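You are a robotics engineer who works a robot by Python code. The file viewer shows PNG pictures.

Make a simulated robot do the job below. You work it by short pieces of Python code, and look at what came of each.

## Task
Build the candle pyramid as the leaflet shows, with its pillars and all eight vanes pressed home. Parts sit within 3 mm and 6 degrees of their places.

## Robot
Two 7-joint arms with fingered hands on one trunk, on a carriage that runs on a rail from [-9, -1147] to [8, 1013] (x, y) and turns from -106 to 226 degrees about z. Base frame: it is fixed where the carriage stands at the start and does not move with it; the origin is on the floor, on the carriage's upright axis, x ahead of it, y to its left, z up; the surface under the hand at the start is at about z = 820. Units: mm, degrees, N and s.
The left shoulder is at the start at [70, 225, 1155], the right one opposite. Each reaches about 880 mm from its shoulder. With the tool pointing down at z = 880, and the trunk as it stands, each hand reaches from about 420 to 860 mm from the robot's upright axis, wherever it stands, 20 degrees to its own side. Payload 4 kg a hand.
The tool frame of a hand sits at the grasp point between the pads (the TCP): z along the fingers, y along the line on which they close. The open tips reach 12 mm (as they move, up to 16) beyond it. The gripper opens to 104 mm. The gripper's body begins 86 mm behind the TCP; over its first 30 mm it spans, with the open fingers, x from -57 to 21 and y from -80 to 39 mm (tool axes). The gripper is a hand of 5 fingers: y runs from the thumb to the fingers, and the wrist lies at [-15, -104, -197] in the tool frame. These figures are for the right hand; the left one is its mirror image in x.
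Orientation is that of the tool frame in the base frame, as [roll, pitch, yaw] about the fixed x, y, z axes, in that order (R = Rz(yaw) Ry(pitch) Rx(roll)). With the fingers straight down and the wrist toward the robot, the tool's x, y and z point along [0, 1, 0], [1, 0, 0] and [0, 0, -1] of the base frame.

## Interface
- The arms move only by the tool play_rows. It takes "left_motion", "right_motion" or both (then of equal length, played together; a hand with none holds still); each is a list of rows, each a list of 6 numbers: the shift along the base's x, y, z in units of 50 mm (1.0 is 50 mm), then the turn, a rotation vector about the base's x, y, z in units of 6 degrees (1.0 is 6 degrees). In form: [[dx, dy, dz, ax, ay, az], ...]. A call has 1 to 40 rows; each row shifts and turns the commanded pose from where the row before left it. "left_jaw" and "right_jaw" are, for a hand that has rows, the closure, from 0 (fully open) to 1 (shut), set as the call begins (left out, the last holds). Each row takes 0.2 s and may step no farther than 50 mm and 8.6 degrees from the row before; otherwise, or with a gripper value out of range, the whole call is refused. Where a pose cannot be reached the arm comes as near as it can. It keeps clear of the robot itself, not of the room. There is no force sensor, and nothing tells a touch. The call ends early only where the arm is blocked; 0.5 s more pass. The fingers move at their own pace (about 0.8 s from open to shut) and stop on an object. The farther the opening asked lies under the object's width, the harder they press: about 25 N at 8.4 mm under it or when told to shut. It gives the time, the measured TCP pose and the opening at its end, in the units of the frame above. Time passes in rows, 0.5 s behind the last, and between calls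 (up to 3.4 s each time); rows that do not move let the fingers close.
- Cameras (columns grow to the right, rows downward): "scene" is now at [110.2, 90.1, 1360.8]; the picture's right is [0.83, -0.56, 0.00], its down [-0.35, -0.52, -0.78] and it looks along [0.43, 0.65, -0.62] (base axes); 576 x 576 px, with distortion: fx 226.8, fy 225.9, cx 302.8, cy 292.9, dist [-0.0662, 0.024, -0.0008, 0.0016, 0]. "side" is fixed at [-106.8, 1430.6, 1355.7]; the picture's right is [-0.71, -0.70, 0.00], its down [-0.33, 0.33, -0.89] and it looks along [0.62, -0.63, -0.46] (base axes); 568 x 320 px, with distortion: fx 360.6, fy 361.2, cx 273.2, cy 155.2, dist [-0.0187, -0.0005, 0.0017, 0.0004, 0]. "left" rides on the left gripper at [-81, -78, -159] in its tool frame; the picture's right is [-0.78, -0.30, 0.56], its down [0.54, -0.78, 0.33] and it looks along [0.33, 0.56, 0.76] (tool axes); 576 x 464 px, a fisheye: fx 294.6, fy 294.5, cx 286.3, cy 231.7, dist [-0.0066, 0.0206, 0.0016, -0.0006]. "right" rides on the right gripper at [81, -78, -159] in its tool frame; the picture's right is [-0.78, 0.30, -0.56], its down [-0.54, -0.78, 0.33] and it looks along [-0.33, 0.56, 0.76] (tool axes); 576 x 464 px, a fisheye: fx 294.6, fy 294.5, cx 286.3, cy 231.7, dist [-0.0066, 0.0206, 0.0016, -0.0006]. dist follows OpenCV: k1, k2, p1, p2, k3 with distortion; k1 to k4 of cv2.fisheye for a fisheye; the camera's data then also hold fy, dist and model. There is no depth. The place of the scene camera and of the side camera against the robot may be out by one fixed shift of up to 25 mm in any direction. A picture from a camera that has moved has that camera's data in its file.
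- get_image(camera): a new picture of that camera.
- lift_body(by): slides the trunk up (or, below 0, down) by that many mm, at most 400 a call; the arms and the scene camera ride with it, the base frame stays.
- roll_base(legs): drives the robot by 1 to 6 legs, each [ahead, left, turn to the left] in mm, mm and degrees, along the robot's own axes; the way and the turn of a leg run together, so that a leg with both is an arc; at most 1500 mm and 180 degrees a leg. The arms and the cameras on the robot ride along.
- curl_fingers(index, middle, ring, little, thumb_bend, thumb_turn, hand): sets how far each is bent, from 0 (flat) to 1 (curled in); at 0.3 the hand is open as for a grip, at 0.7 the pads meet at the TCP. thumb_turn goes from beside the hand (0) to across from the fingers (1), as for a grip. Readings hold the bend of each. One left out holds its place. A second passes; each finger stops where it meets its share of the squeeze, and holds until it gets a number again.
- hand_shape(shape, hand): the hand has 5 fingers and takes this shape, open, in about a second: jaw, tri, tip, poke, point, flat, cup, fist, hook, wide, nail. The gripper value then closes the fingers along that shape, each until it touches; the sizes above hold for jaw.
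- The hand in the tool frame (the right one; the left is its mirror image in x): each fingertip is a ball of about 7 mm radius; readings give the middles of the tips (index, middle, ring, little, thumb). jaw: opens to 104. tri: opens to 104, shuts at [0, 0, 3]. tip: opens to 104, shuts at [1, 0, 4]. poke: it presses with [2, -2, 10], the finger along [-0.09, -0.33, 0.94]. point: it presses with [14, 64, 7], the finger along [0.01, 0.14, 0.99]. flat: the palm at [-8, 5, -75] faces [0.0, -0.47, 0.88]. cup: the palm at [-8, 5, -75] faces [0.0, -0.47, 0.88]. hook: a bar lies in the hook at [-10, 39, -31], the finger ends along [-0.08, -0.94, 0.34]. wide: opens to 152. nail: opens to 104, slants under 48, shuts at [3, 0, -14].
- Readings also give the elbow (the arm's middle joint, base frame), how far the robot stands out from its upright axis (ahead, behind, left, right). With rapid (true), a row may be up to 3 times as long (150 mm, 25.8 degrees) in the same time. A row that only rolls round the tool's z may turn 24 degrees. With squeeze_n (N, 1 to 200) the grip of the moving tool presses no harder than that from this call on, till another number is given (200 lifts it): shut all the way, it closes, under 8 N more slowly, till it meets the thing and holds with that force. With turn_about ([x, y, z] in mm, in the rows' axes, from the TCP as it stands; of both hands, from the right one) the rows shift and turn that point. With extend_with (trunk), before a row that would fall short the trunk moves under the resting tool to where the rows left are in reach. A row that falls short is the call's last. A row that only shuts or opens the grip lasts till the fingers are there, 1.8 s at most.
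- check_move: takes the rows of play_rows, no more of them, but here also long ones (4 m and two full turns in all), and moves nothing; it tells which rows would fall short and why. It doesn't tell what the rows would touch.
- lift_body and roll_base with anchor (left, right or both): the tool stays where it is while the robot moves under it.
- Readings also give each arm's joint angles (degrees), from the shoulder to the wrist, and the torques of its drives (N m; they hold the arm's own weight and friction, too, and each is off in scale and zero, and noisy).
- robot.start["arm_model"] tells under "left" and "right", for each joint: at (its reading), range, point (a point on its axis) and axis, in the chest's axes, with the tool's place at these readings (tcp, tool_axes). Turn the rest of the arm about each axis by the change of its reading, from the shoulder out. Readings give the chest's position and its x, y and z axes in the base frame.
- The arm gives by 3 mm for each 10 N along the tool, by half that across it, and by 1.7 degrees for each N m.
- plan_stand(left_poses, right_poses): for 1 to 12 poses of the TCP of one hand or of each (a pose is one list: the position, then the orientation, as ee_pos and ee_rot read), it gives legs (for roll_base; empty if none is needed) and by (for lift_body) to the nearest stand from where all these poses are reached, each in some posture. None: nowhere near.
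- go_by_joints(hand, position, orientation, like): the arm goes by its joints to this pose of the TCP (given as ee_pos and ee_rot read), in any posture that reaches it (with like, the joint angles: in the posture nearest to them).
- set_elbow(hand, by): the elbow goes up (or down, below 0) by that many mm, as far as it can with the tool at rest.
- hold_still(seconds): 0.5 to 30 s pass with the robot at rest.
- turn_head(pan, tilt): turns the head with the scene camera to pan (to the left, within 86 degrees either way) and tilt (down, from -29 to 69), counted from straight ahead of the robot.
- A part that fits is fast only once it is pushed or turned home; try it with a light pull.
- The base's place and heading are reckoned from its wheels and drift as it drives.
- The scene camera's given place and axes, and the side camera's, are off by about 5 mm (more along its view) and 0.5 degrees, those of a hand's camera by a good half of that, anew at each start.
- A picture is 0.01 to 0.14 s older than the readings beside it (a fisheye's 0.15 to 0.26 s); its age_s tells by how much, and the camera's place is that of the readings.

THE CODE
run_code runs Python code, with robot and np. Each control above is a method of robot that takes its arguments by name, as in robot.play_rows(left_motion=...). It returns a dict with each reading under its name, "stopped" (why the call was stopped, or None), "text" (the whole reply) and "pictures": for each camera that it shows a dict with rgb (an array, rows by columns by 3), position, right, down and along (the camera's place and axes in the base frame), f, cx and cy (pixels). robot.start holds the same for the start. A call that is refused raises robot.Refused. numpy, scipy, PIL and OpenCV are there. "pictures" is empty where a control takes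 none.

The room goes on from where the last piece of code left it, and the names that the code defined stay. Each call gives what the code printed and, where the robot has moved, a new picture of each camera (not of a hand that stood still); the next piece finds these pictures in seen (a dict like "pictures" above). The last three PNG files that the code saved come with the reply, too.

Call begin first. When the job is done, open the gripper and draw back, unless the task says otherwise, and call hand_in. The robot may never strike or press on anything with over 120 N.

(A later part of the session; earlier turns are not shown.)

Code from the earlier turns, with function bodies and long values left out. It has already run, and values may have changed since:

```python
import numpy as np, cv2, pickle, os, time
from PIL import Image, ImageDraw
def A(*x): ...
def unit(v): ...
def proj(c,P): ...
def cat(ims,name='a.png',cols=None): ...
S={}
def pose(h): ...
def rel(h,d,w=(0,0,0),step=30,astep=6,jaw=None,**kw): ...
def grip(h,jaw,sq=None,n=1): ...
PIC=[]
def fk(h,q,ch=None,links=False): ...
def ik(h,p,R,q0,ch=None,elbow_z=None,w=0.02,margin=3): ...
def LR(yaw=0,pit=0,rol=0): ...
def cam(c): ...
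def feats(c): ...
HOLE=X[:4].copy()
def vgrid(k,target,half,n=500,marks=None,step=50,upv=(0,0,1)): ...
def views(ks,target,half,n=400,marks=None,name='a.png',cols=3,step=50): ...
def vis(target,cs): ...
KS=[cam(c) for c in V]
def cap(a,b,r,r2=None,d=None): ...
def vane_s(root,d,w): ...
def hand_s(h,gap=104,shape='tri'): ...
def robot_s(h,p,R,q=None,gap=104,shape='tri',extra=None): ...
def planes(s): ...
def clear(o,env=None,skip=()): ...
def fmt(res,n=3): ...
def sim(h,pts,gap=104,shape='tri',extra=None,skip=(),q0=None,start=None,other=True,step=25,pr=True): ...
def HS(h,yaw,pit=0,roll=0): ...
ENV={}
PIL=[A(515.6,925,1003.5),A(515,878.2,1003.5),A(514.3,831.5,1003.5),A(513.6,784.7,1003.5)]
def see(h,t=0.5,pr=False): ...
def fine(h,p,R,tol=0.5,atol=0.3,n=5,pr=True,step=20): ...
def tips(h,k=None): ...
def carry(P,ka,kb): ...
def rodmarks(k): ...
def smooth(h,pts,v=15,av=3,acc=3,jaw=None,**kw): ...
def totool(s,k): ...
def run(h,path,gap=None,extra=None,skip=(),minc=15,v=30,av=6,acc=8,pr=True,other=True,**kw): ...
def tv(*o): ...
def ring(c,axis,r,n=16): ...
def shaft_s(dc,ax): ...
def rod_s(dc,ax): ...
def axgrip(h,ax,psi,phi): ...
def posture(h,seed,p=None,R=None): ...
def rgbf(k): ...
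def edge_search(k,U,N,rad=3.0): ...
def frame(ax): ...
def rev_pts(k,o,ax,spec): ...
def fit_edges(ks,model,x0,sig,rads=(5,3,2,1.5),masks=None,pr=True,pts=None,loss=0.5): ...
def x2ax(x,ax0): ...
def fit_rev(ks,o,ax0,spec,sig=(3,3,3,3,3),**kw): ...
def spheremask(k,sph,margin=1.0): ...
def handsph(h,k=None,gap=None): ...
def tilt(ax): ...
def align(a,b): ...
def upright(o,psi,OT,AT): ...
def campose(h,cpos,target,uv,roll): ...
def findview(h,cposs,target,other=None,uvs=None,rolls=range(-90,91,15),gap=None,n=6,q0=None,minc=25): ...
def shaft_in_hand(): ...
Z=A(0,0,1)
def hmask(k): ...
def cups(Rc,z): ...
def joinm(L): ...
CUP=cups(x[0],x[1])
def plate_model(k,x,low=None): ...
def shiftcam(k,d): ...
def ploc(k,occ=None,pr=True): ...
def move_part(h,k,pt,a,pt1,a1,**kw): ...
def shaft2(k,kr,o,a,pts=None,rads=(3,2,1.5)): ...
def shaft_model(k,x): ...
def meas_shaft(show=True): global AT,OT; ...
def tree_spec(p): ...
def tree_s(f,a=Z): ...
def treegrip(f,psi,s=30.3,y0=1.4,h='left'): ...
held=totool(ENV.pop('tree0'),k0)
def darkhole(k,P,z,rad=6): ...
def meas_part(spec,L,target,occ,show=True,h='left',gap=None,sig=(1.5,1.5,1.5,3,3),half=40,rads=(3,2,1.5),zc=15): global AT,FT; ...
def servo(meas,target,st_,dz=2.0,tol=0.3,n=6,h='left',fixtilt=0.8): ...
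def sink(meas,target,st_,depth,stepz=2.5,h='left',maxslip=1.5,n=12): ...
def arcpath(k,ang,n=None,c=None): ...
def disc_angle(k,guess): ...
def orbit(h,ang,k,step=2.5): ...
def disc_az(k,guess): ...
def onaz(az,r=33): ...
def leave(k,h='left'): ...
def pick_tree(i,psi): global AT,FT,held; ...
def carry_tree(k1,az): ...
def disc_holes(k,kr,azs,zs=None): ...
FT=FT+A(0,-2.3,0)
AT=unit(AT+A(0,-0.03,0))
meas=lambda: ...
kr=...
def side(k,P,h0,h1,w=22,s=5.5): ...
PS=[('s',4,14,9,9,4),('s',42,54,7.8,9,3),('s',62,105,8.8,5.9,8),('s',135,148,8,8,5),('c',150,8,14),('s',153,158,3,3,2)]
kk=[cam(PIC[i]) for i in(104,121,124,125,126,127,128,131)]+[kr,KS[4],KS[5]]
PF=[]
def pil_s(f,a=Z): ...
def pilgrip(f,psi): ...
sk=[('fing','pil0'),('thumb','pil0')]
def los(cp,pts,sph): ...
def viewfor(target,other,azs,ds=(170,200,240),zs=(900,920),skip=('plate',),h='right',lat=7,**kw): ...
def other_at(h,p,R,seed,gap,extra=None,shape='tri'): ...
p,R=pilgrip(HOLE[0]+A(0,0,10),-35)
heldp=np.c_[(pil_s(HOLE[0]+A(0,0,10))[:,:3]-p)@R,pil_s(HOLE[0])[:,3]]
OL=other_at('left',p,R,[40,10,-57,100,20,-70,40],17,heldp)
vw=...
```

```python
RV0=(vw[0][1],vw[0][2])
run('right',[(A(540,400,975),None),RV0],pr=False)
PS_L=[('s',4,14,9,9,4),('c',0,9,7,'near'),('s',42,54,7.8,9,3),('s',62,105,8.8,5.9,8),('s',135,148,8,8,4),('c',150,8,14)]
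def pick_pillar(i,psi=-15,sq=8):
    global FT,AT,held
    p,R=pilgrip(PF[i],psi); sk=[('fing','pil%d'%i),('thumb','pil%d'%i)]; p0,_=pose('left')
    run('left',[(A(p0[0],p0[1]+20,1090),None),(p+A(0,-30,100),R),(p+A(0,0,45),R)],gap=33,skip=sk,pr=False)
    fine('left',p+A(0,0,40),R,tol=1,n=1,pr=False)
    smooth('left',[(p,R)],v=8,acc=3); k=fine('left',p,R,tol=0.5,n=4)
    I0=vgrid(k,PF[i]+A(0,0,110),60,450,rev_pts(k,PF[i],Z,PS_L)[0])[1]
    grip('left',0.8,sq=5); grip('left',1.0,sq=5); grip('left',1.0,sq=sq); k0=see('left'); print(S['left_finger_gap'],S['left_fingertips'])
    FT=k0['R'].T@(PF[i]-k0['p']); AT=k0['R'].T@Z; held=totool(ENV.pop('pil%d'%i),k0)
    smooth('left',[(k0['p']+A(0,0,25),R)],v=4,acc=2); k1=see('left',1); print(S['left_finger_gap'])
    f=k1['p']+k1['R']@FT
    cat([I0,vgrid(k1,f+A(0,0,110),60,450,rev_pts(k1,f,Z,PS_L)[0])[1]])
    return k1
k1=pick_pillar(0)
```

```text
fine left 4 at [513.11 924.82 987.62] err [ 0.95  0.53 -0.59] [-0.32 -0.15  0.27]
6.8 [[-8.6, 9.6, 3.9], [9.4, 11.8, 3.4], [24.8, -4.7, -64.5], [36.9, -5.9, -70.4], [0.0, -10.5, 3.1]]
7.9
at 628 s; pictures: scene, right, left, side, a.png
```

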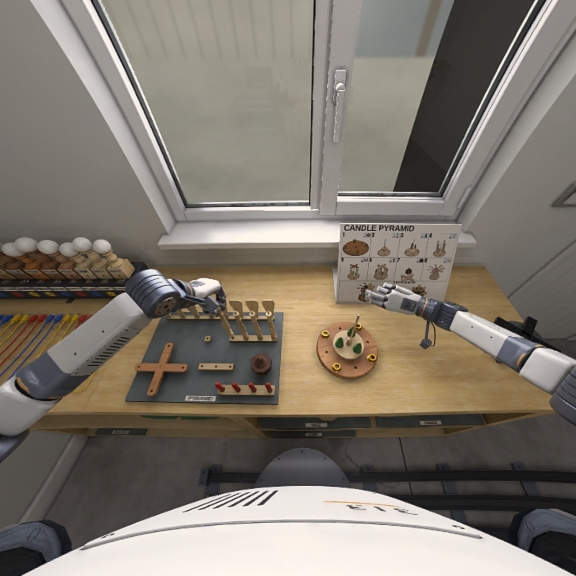

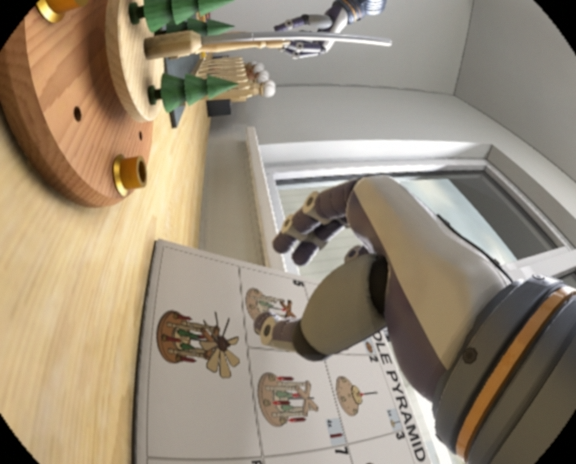

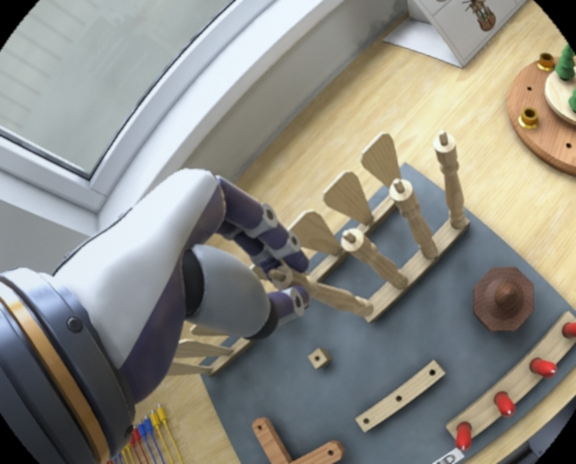

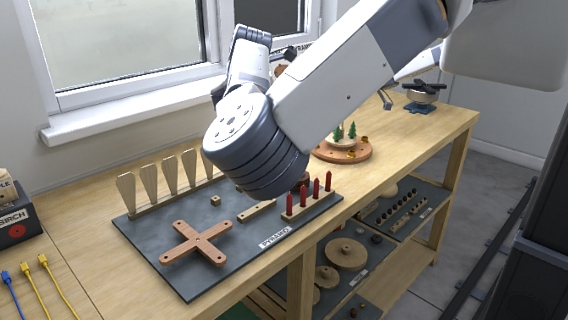

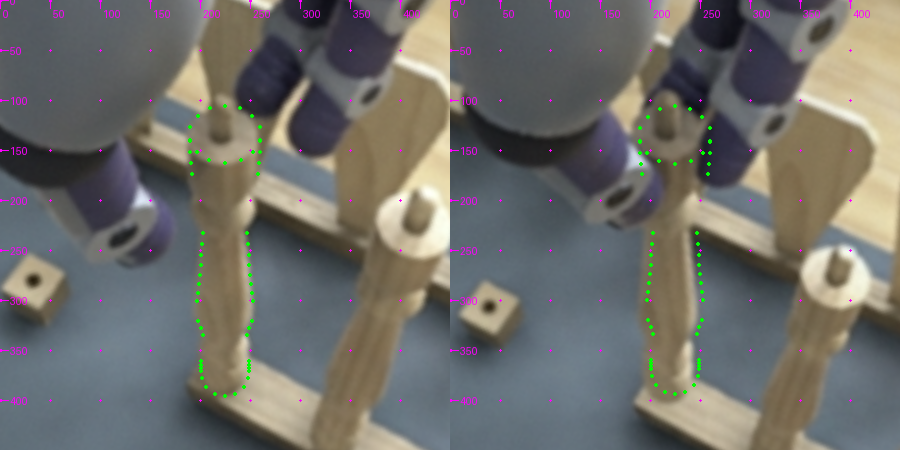

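```python
pA,RA=upright(HOLE[0]+A(0,0,28),-35,FT,AT)
path=[(k1['p']+A(0,0,30),None),(A(556,915,1052),None),(A(556,720,1052),LR(-30)),(A(575,610,1050),RA),(pA+A(8,5,22),RA),(pA,RA)]
run('left',path,gap=9,extra=held,minc=12,v=18,av=3,acc=3)
k=see('left'); kr=see('right',0); f=k['p']+k['R']@FT
views([k,kr],f+A(0,0,40),90,600,marks=np.vstack([f,f+A(0,0,150),HOLE[0]]))
```

```text
[ 514.  924. 1042.] q [ 25.  50. -34. 119.  39. -73.  31.] mg 25  elb [ 186. 1175. 1166.] | held-pil1 27; fing-pil1 31; held-tray 41
[ 556.  915. 1052.] q [ 32.  45. -36. 112.  40. -75.  27.] mg 28  elb [ 221. 1153. 1161.] | held-pil1 28; held-vane5 30; held-vane6 42
[ 556.  720. 1052.] q [ 43.  21. -50. 104.  32. -80.  26.] mg 32  elb [ 302. 1031. 1135.] | held-pil1 27; held-pil2 28; held-pil3 28
[ 575.  610. 1050.] q [ 49.   6. -56.  88.  29. -77.  24.] mg 29  elb [ 337.  939. 1148.] | held-cups 57; held-plate 57; held-table 71
[ 555.  564. 1035.] q [ 48.  -0. -59.  85.  24. -77.  28.] mg 23  elb [ 332.  906. 1143.] | held-shaft 34; held-plate 36; held-treeB 39
[ 547.  559. 1013.] q [ 46.  -0. -60.  84.  22. -74.  29.] mg 23  elb [ 324.  904. 1134.] | held-plate 14; held-shaft 19; held-treeB 27
at 635 s; pictures: scene, left, side, a.png
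```

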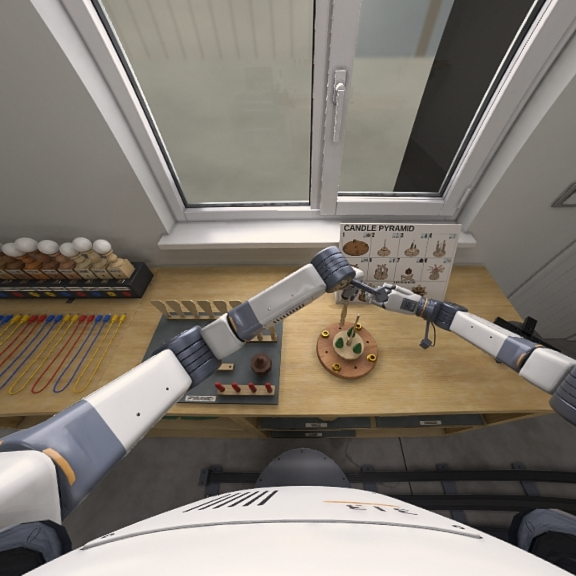

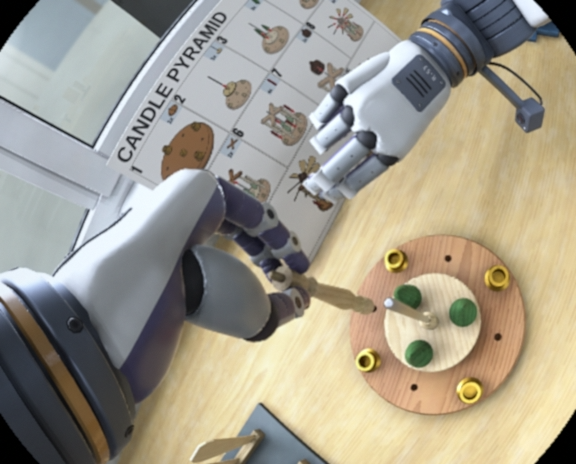

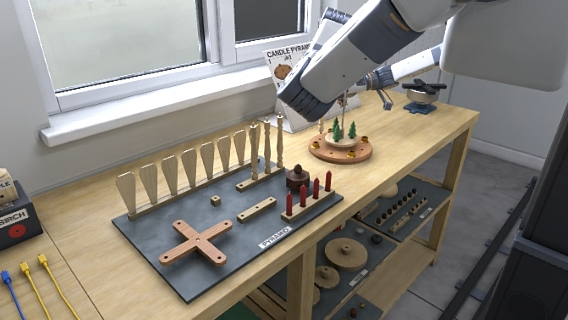

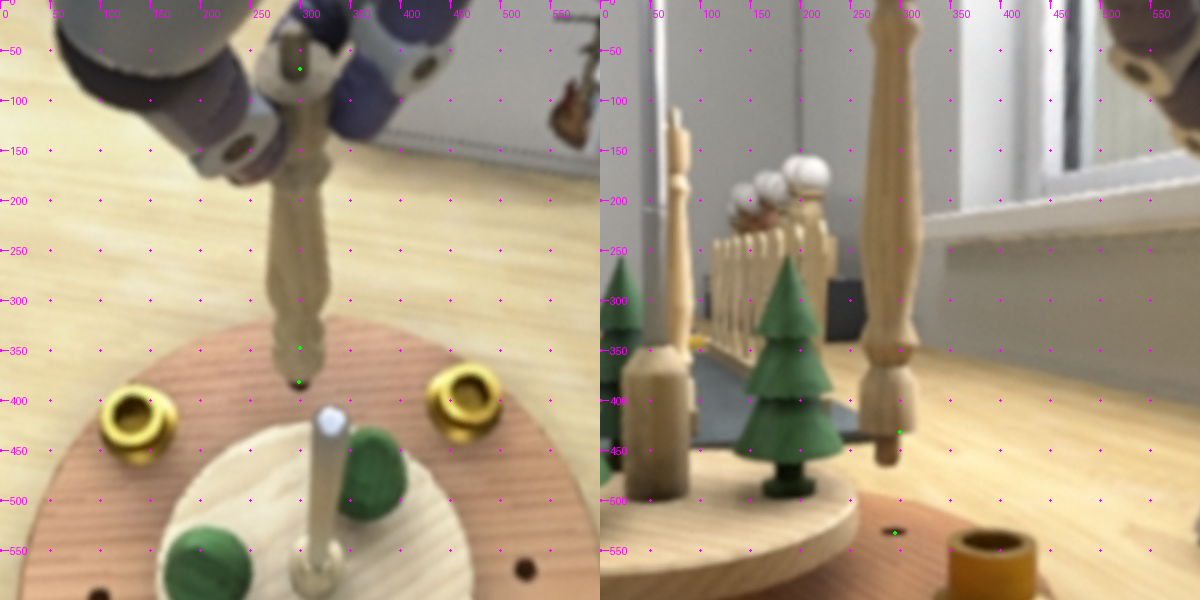

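```python
PS_R=[('s',-8,-2,3.3,3.3,4),('c',-10,3.3,3,'near'),('s',2,11,8.7,8.7,4),('s',36,52,7.3,9,4),('s',62,105,8.8,5.9,8),('s',135,148,8,8,4)]
PS_L=[('s',2,11,8.7,8.7,4),('c',0,8.7,7,'near'),('s',62,105,8.8,5.9,8),('c',150,8,14),('s',153,158,3,3,2)]
PSP={'left':PS_L,'right':PS_R}
def envocc(*skip): return np.vstack([v for n,v in ENV.items() if n not in('plate',)+skip])
FT=FT+k['R'].T@A(-3.5,0.5,0); AT=unit(k['R'].T@(k['p']+k['R']@A(0,0,-6)-(k['p']+k['R']@FT)))
occ=envocc()
k,kr,f,a=meas_part(PSP,150,HOLE[0],occ,half=85,zc=75,rads=(5,3,2,1.5))
```

```text
foot-target [ 0.05  0.67 30.94] tilt [0.32 0.07] FT [ -0.67   1.13 144.15] tcp [ 548.22  558.61 1015.34] gap 8.5
at 636 s; pictures: scene, side, a.png
```

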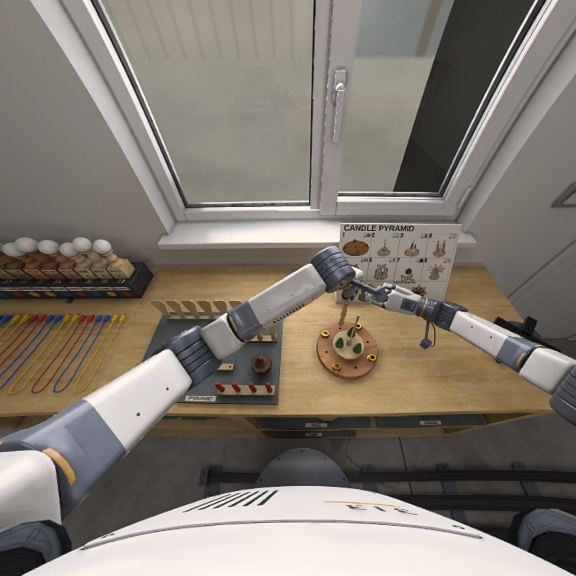

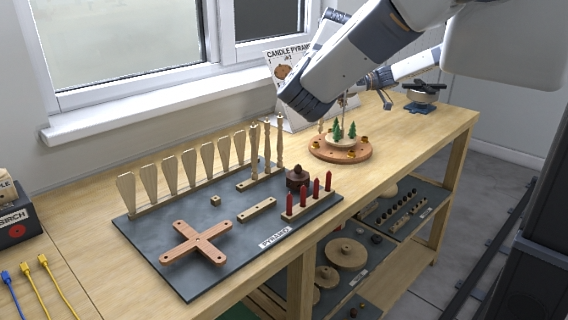

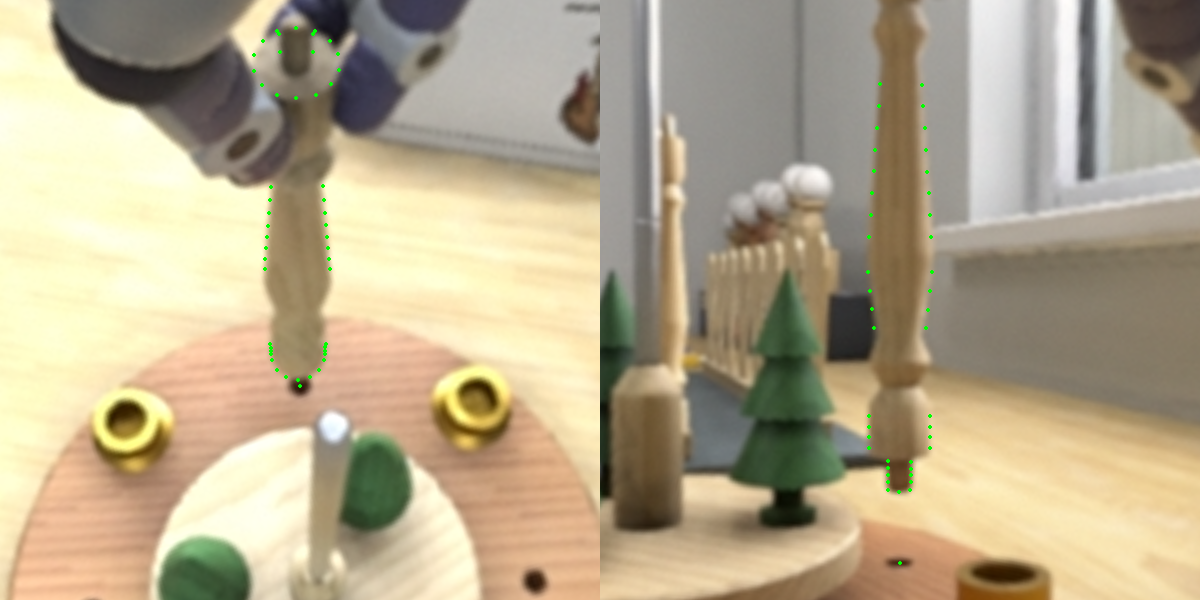

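```python
tg=HOLE[0]+A(0,0,10)
meas=lambda:meas_part(PSP,150,tg,occ,half=35,zc=8)
stt=servo(meas,tg,(k,kr,f,a),fixtilt=1.5)
stt=sink(meas,tg,stt,10,maxslip=1.2)
```

```text
foot-target [-0.34 -2.15  2.11] tilt [0.18 1.24] FT [ -2.6    3.2  144.52] tcp [547.24 558.57 996.91] gap 7.1
foot-target [-0.36 -0.23  1.67] tilt [0.39 1.29] FT [ -2.81   3.23 144.86] tcp [547.41 560.69 996.81] gap 7.0
foot-target [ 0.53 -0.35  1.76] tilt [0.29 1.29] FT [ -2.85   3.18 144.76] tcp [548.3  560.61 996.81] gap 7.0
foot-target [-1.1   2.55  3.28] tilt [0.94 0.38] FT [ -2.34   0.75 144.19] tcp [548.34 561.68 997.75] gap 7.8
foot-target [-0.18 -0.53  1.15] tilt [1.01 0.38] FT [ -2.39   0.63 144.34] tcp [549.41 558.6  995.77] gap 7.8
foot-target [-1.62  1.65  2.51] tilt [ 1.51 -0.35] FT [ -1.43  -1.61 144.  ] tcp [549.28 558.68 996.78] gap 8.5
foot-target [-1.35  0.53  0.1 ] tilt [ 1.54 -0.37] FT [ -1.36  -1.59 144.05] tcp [549.48 557.52 994.41] gap 8.5
foot-target [-0.06  0.29 -2.46] tilt [ 1.57 -0.16] FT [ -1.67  -1.37 144.38] tcp [550.76 557.64 992.19] gap 8.4
foot-target [-0.08 -0.11 -5.54] tilt [1.39 0.04] FT [ -1.77  -0.95 144.46] tcp [550.48 557.53 989.19] gap 8.4
foot-target [-0.08 -0.22 -7.6 ] tilt [1.83 0.08] FT [ -2.42  -1.68 144.48] tcp [551.59 557.54 987.15] gap 7.9
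foot-target [-0.44 -0.28 -9.47] tilt [1.94 0.14] FT [ -2.63  -1.85 144.51] tcp [551.46 557.56 985.32] gap 7.9
foot-target [ -1.21  -0.31 -10.43] tilt [2.26 0.14] FT [ -3.05  -2.45 144.71] tcp [551.4  557.54 984.56] gap 7.9
at 651 s; pictures: scene, left, side, a.png
```

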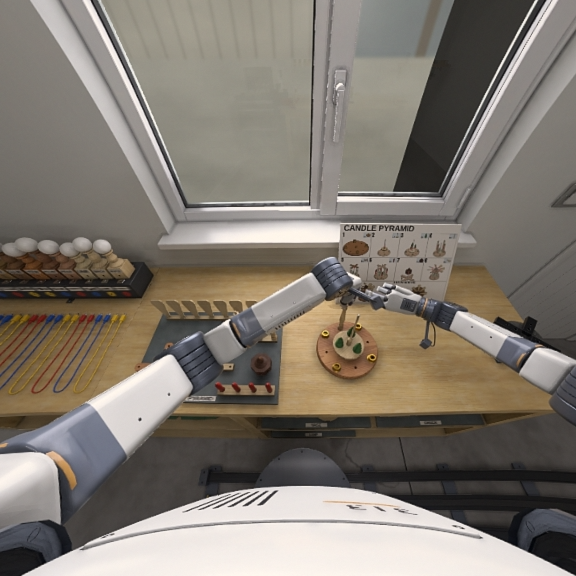

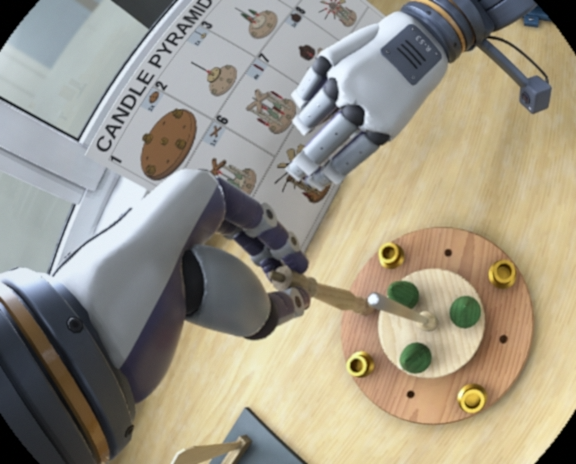

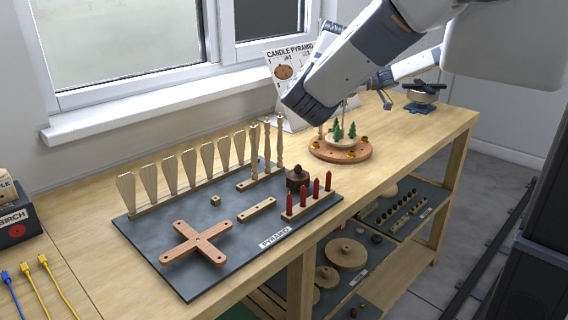

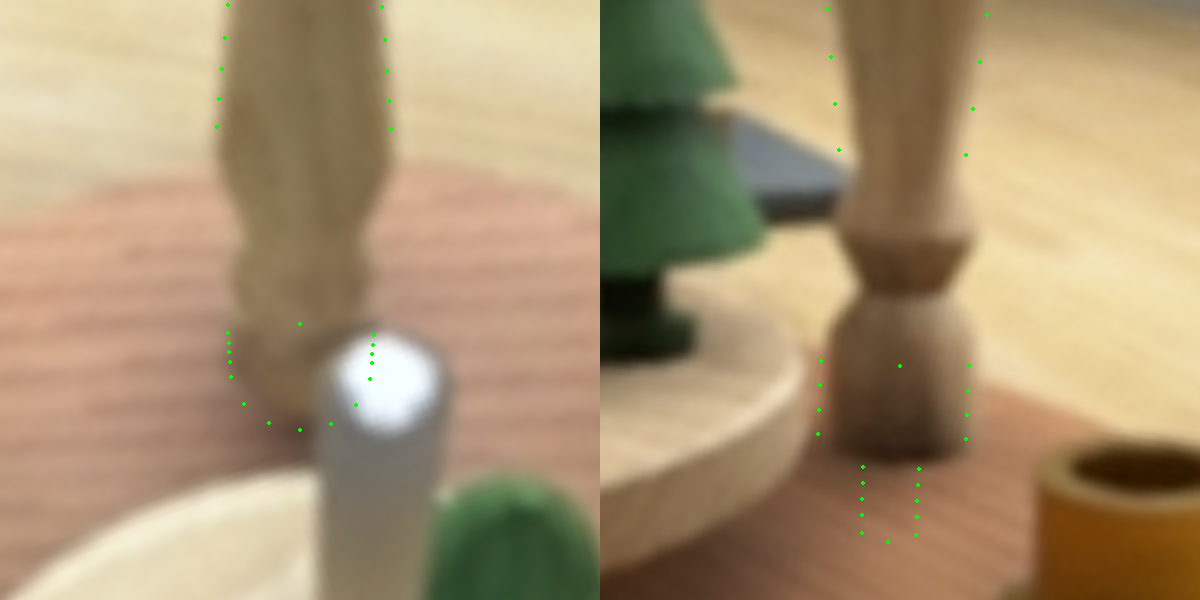

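```python
k,kr,f,a=stt
PS_R2=[('c',0,8.7,7,'near'),('s',2,11,8.7,8.7,4),('s',44,52,8.0,9,3),('s',62,105,8.8,5.9,8),('s',135,148,8,8,4),('s',153,158,3,3,2)]
PSP2={'left':PS_L,'right':PS_R2}
cat([side(kr,HOLE[0],828,880,22,14),side(cam(PIC[stt[1]['id']-24]),HOLE[0],838,890,22,14),side(kr,HOLE[0],960,1012,22,14)])
```

```text
at 651 s; pictures: a.png
```

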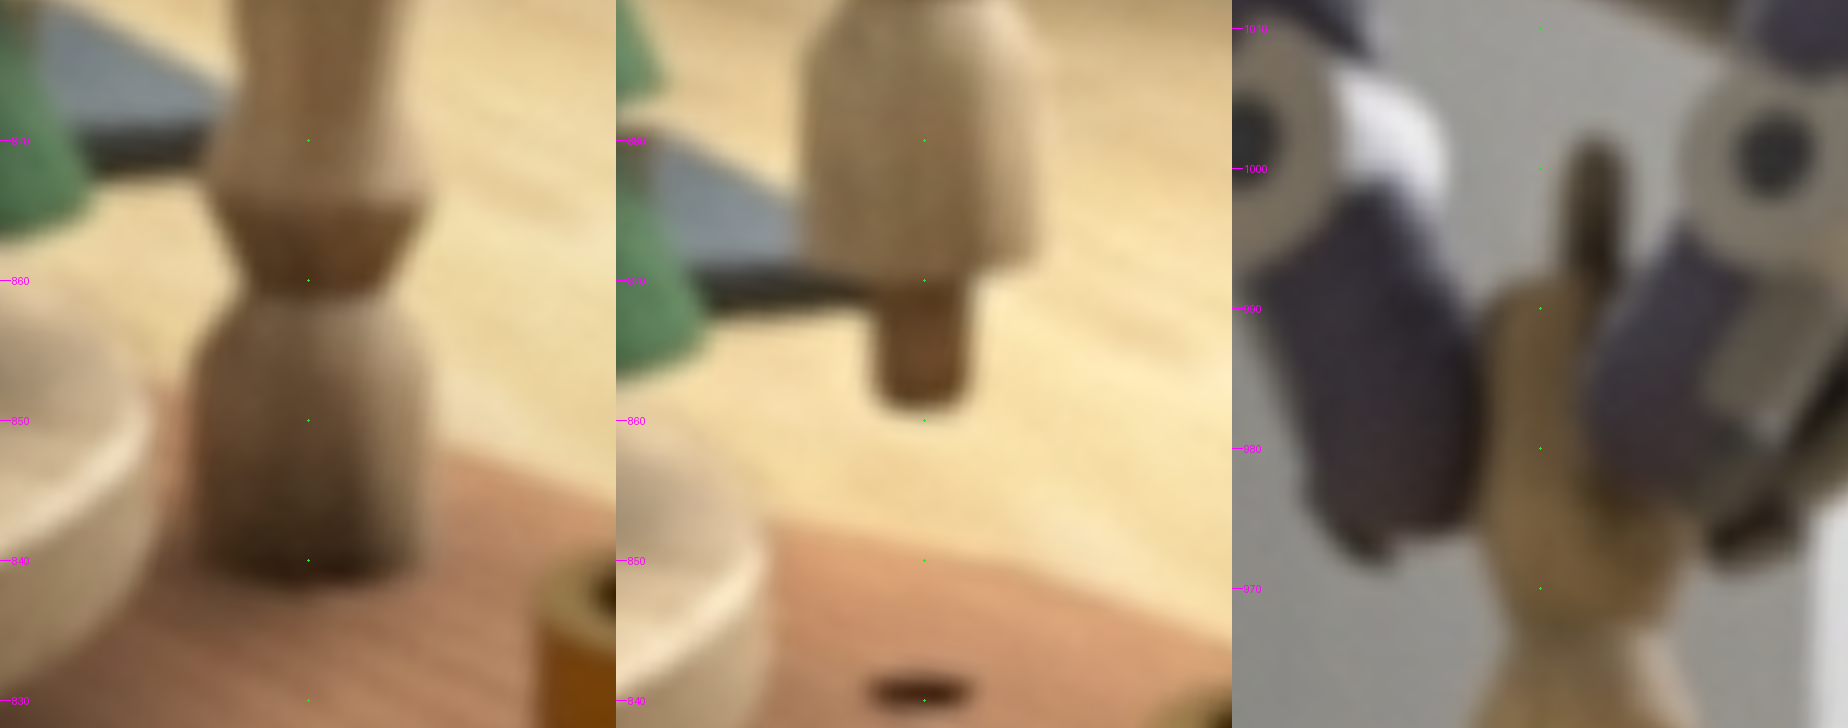

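```python
def pil_state(j,k=None,kr=None,a0=None):
    """fit a standing pillar: its foot is bound to the hole"""
    k=k or ploc(see('left'),occ,False); kr=kr or ploc(see('right',0),occ,False)
    hs=handsph('left',k); hs[:,3]-=1.5; o2=np.vstack([hs,occ])
    a0=unit(k['p']+k['R']@A(0,1,0)-HOLE[j]) if a0 is None else a0
    f,a=fit_rev([k,kr],HOLE[j]+A(0,0,.3),a0,PSP2,sig=(.15,.15,1.5,1.5,1.5),rads=(3,2,1.5),masks=[spheremask(k,o2,.5),spheremask(kr,o2,.5)],pr=False)
    print('gap %.2f'%(f[2]-HOLE[j][2]),'tilt',tilt(a),'top off',(a*150)[:2],'tcp',k['p']-HOLE[j],'open',S['left_finger_gap'],'tq',S['left_joint torques'])
    return k,kr,f,a
k,kr,f,a=pil_state(0)
rel('left',np.r_[-(a*141)[:2],0]); k,kr,f,a=pil_state(0)
grip('left',1.0,sq=20); k,kr,f,a=pil_state(0)
for i in range(3):
    rel('left',np.r_[-(a*141)[:2]*0.7,-2],step=1); k,kr,f,a=pil_state(0)
cat([side(kr,HOLE[0],828,880,22,10),side(kr,HOLE[0],960,1012,22,10),vgrid(k,HOLE[0]+A(0,0,140),30,520)[1]])
```

```text
gap 0.49 tilt [ 1.43 -0.16] top off [ 3.74 -0.41] tcp [  1.52  -0.39 144.6 ] open 5.4 tq [16.14, -4.35, 4.92, 5.98, -0.53, 0.93, -0.03]
gap 0.62 tilt [ 0.07 -0.13] top off [ 0.19 -0.34] tcp [ -1.81  -0.07 144.75] open 5.3 tq [16.11, -5.26, 5.13, 6.04, -0.48, 0.74, -0.06]
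gap 0.35 tilt [-0.07 -0.05] top off [-0.17 -0.14] tcp [ -2.3   -0.53 144.24] open 7.1 tq [16.51, -4.15, 5.77, 6.16, -0.67, 0.82, -0.11]
gap 0.31 tilt [-0.11 -0.05] top off [-0.28 -0.14] tcp [ -2.19  -0.6  143.97] open 7.2 tq [15.12, -3.66, 4.58, 4.92, -0.65, 0.52, -0.07]
gap 0.14 tilt [ 0.05 -0.08] top off [ 0.12 -0.21] tcp [ -1.97  -0.8  143.55] open 7.3 tq [13.55, -2.03, 3.57, 3.06, -0.45, 0.13, -0.07]
gap 0.25 tilt [ 0.24 -0.09] top off [ 0.62 -0.25] tcp [ -1.89  -0.83 143.4 ] open 7.3 tq [12.53, -1.87, 3.27, 2.74, -0.47, 0.06, -0.12]
at 657 s; pictures: scene, left, side, a.png
```

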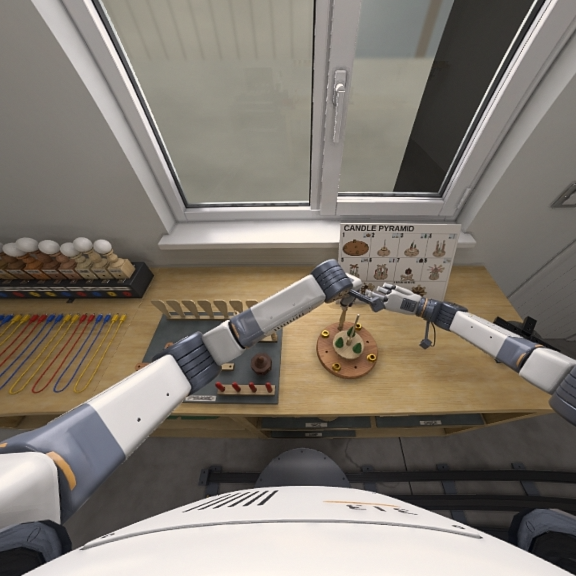

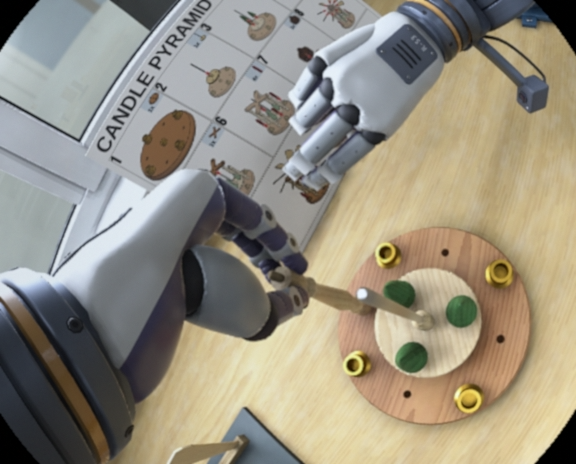

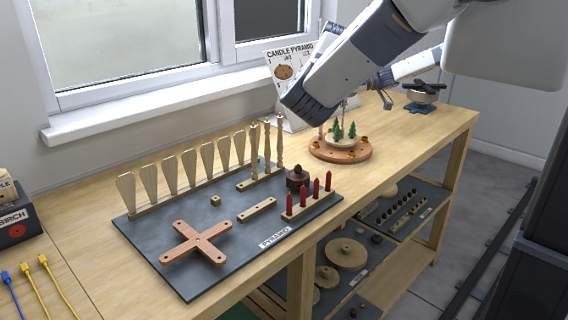

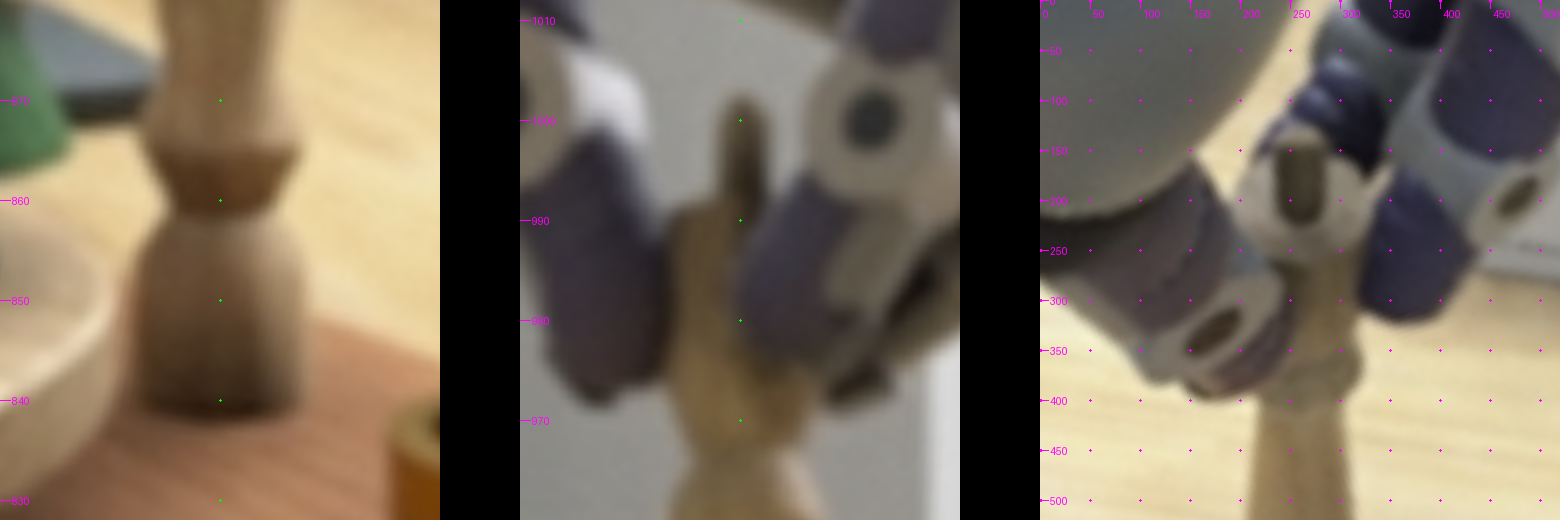

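```python
def force(h,tq0,tq=None):
    """force of the hand on the world from the change of the drive torques"""
    P,T,pts,axs=fk(h,S[h+'_joint angles'],None,True); J=np.cross(axs,P-pts)/1000
    d=A(S[h+'_joint torques'] if tq is None else tq)-A(tq0); w=A(1,1,1,1,3,3,3)
    return np.linalg.lstsq(J*w[:,None],d*w,rcond=None)[0]
tq0=A(16.3,-4.4,5.3,6.1,-0.55,0.83,-0.07); print(force('left',tq0))
rel('left',A(0,0,-4),step=1); k,kr,f,a=pil_state(0); print(force('left',tq0))
rel('left',A(0,0,-3),step=1); k,kr,f,a=pil_state(0); print(force('left',tq0))
```

```text
[ 1.51 -0.32 -9.33]
gap 0.11 tilt [ 0.12 -0.16] top off [ 0.31 -0.41] tcp [ -1.75  -1.11 143.09] open 7.8 tq [10.78, -1.49, 1.99, 0.93, -0.26, -0.23, -0.18]
[  2.02  -1.45 -14.07]
gap 0.06 tilt [ 0.1  -0.14] top off [ 0.25 -0.37] tcp [ -1.96  -1.43 142.76] open 7.8 tq [7.72, -0.56, 0.41, -0.03, 0.27, -0.66, -0.1]
[  0.58  -2.03 -18.92]
at 660 s; pictures: scene, side
```

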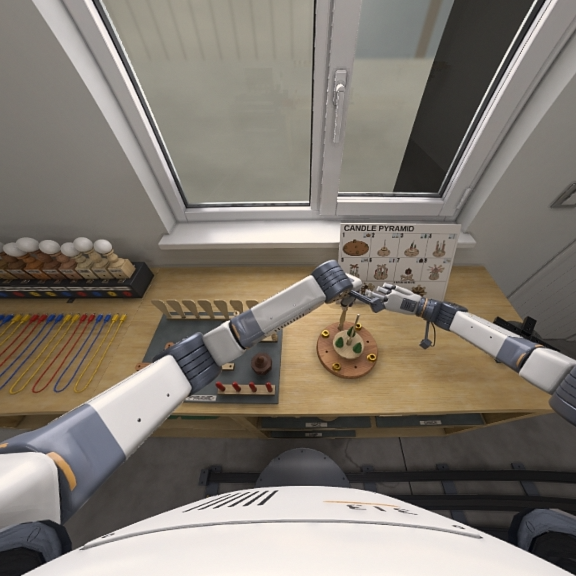

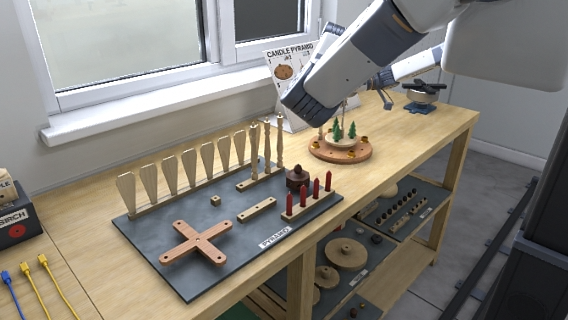

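```python
rel('left',A(0,0,10.5),step=2); k,kr,f,a=pil_state(0); print(force('left',tq0))
grip('left',0.8,sq=2); k,kr,f,a=pil_state(0,a0=Z)
grip('left',1.0,sq=2); k,kr,f,a=pil_state(0,a0=Z); I0=side(kr,HOLE[0],812,880,40,7)
rel('left',A(0,0,5),step=1); k,kr,f,a=pil_state(0,a0=Z); print(force('left',tq0))
cat([I0,side(kr,HOLE[0],812,880,40,7),side(kr,HOLE[0],960,1012,22,9)])
```

```text
gap 0.23 tilt [-0.16 -0.03] top off [-0.43 -0.09] tcp [ -2.41  -0.72 143.7 ] open 7.2 tq [14.9, -3.37, 4.33, 4.64, -0.55, 0.34, -0.14]
[ 0.09  0.63 -3.37]
gap 0.01 tilt [-0.01 -0.07] top off [-0.02 -0.19] tcp [ -2.25  -0.18 142.18] open 24.2 tq [16.04, -5.14, 4.78, 6.18, -0.41, 0.78, 0.02]
gap -0.04 tilt [-0.03 -0.07] top off [-0.07 -0.19] tcp [ -1.88  -0.29 141.92] open 12.1 tq [15.99, -5.32, 4.8, 5.93, -0.34, 0.64, -0.03]
gap -0.07 tilt [ 0.02 -0.01] top off [ 0.06 -0.03] tcp [ -1.49   0.38 145.98] open 12.1 tq [16.32, -4.69, 5.29, 6.22, -0.49, 0.6, -0.03]
[-1.25  0.92  0.97]
at 668 s; pictures: scene, left, side, a.png
```

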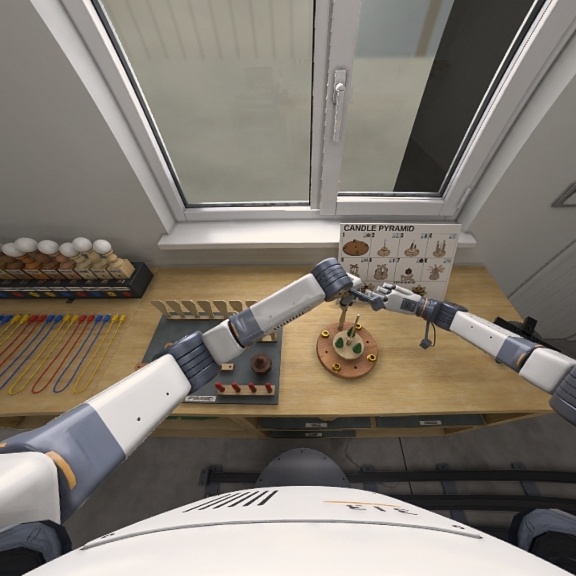

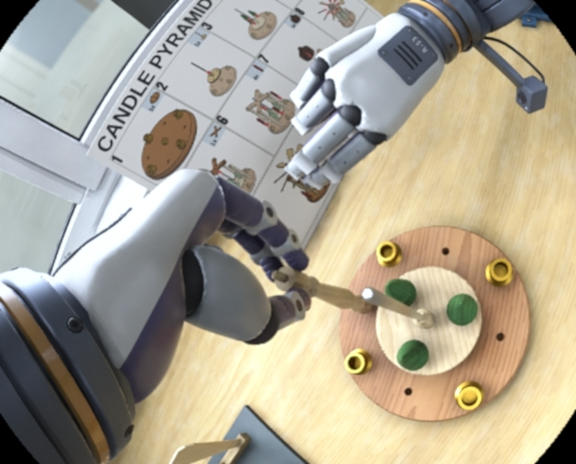

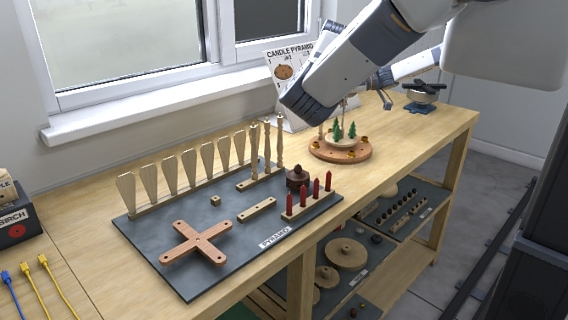

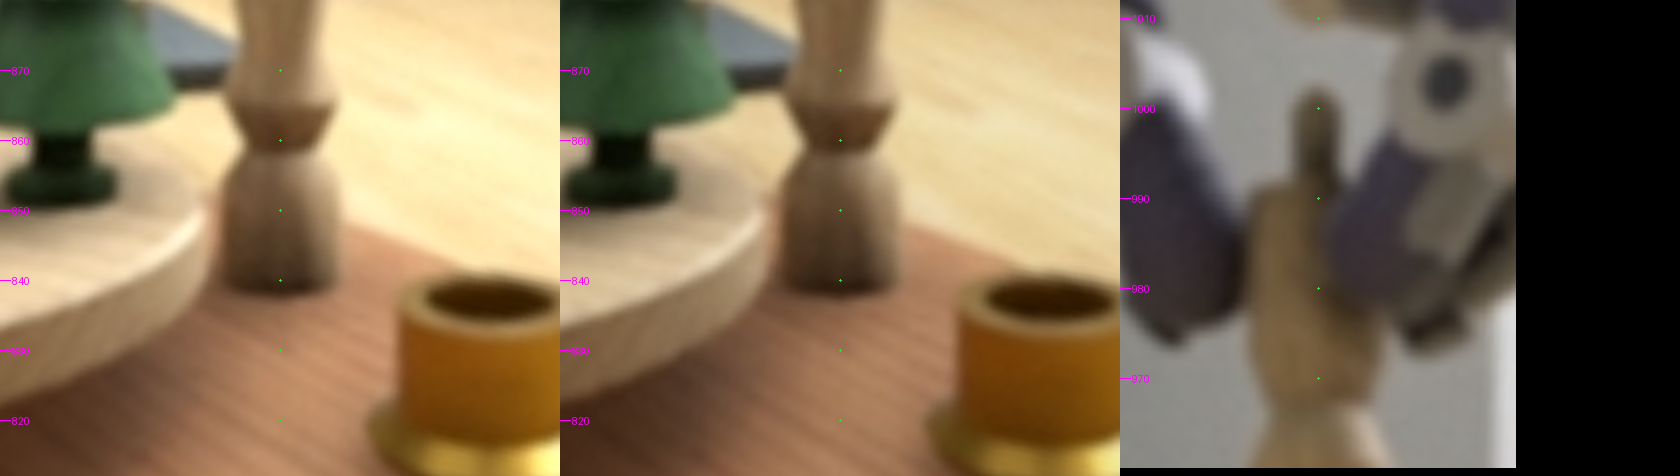

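```python
grip('left',0.8,sq=4); rel('left',A(0,0,-3)); grip('left',1.0,sq=4); k,kr,f,a=pil_state(0,a0=Z); print(S['left_fingertips']); I0=side(kr,HOLE[0],812,880,40,7); tq1=A(S['left_joint torques'])
rel('left',A(0,0,3),step=1); k,kr,f,a=pil_state(0,a0=Z); print(force('left',tq1))
cat([I0,side(kr,HOLE[0],812,880,40,7),side(kr,HOLE[0],960,1012,22,9)])
rel('left',A(0,0,-2.5),step=1); grip('left',0.8); grip('left',0.68)
```

```text
gap -0.03 tilt [ 0.11 -0.1 ] top off [ 0.29 -0.25] tcp [ -1.34   0.24 143.71] open 6.2 tq [15.65, -5.13, 4.8, 5.63, -0.34, 0.78, -0.03]
[[-9.1, 10.2, 4.2], [8.3, 11.1, 3.7], [25.9, -6.0, -61.9], [36.4, -6.7, -68.0], [0.9, -12.1, 3.0]]
gap 0.60 tilt [-0.07 -0.08] top off [-0.19 -0.2 ] tcp [ -1.31   0.48 144.63] open 5.9 tq [17.92, -6.29, 5.78, 7.1, -0.59, 1.15, 0.01]
[0.03 0.28 4.64]
at 675 s; pictures: scene, left, side, a.png
```

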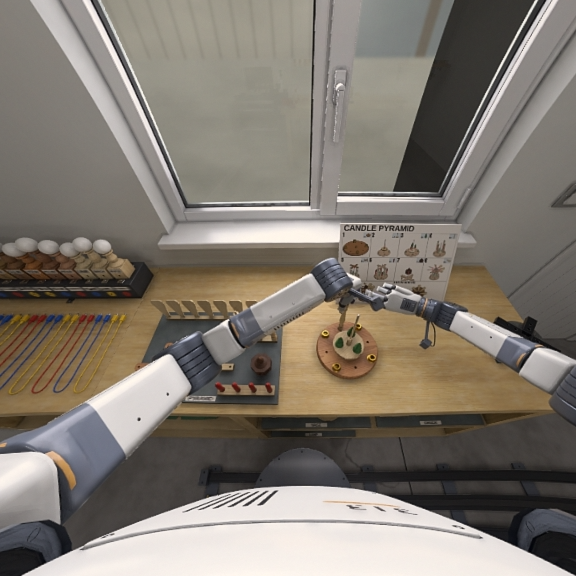

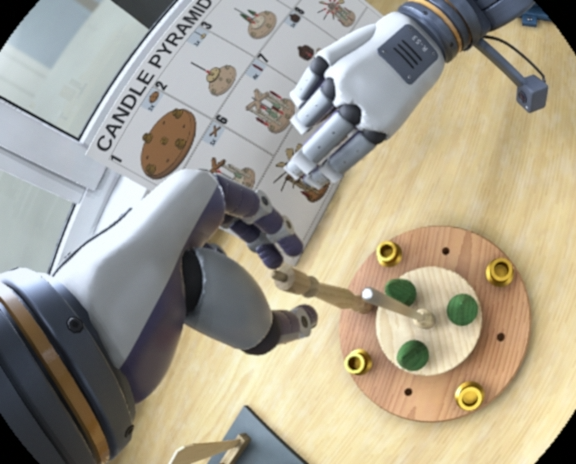

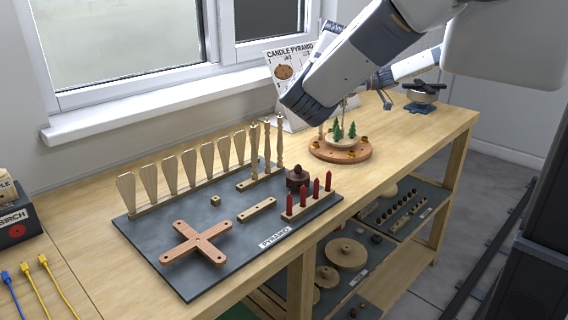

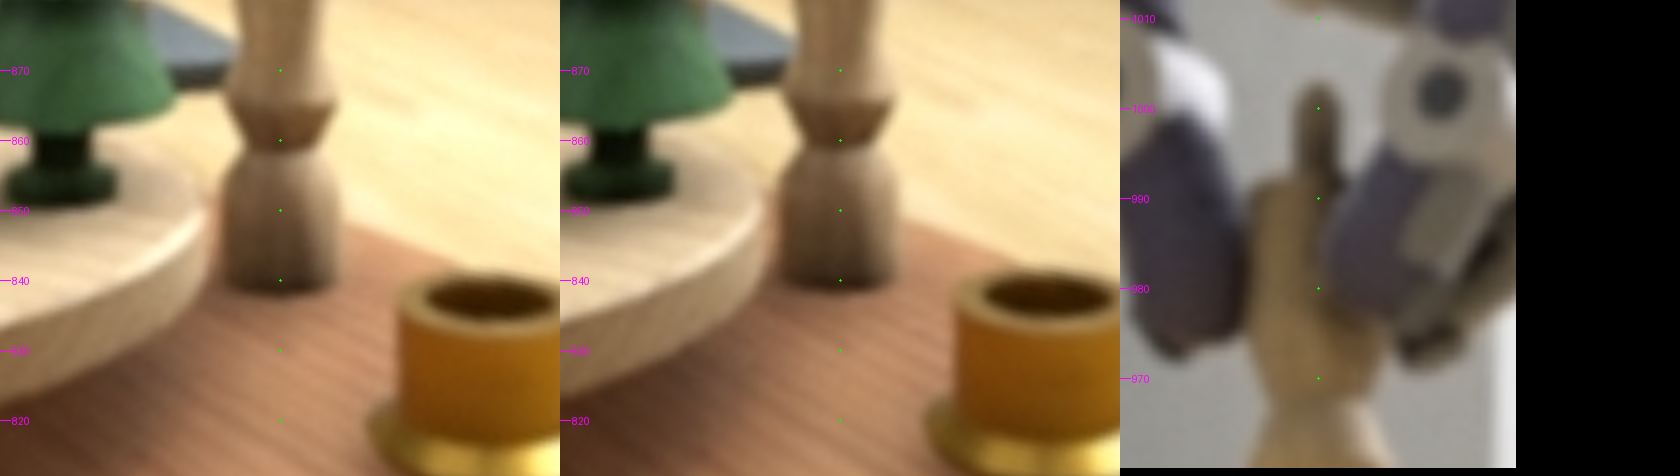

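```python
k,kr,f,a=pil_state(0,a0=Z)
ENV['P0']=pil_s(HOLE[0])
run('left',[(k['p']+A(0,0,45),None),(A(560,620,1080),None)],minc=5,v=15,acc=5,pr=False)
def pil_view(j,psi,azs):
    p,R=pilgrip(HOLE[j]+A(0,0,10),psi); OL=other_at('left',p,R,[40,10,-57,100,20,-70,40],17,heldp)
    return viewfor(HOLE[j],OL,azs,n=4,minc=25,rolls=range(-105,1,15),uvs=[(110,230),(170,130),(150,340),(80,170),(60,280)],ds=(200,240),zs=(905,925))
vw=pil_view(3,-25,range(-165,-100,8))
```

```text
gap 0.07 tilt [ 0.01 -0.06] top off [ 0.03 -0.16] tcp [ -1.23   0.44 144.77] open 31.4 tq [16.36, -5.12, 4.8, 6.31, -0.37, 0.77, 0.0]
16 candidates
0 41 cam [299. 436. 905.] (150, 340) -15 tcp [382. 607. 947.] q [ 17.  57. -67. 103. -16.  36. -23.] elb [ 141.  197. 1175.] thumb-other.held 49; fing-other.thumb 52
1 41 cam [299. 436. 905.] (150, 340) 0 tcp [398. 594. 959.] q [ 16.  56. -64.  97.  -8.  46. -17.] elb [ 141.  202. 1168.] thumb-other.held 43; fing-other.thumb 43
2 40 cam [299. 436. 905.] (150, 340) -30 tcp [368. 616. 931.] q [ 18.  58. -71. 107. -26.  26. -28.] elb [ 144.  196. 1178.] cam-table 58; thumb-other.held 59
3 40 cam [299. 436. 905.] (80, 170) -60 tcp [489. 459. 941.] q [ -6.  48. -38.  88.  31.  45. -17.] elb [  69.  226. 1129.] fing-shaft 50; cam-table 51
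at 678 s; pictures: scene, left, side
```

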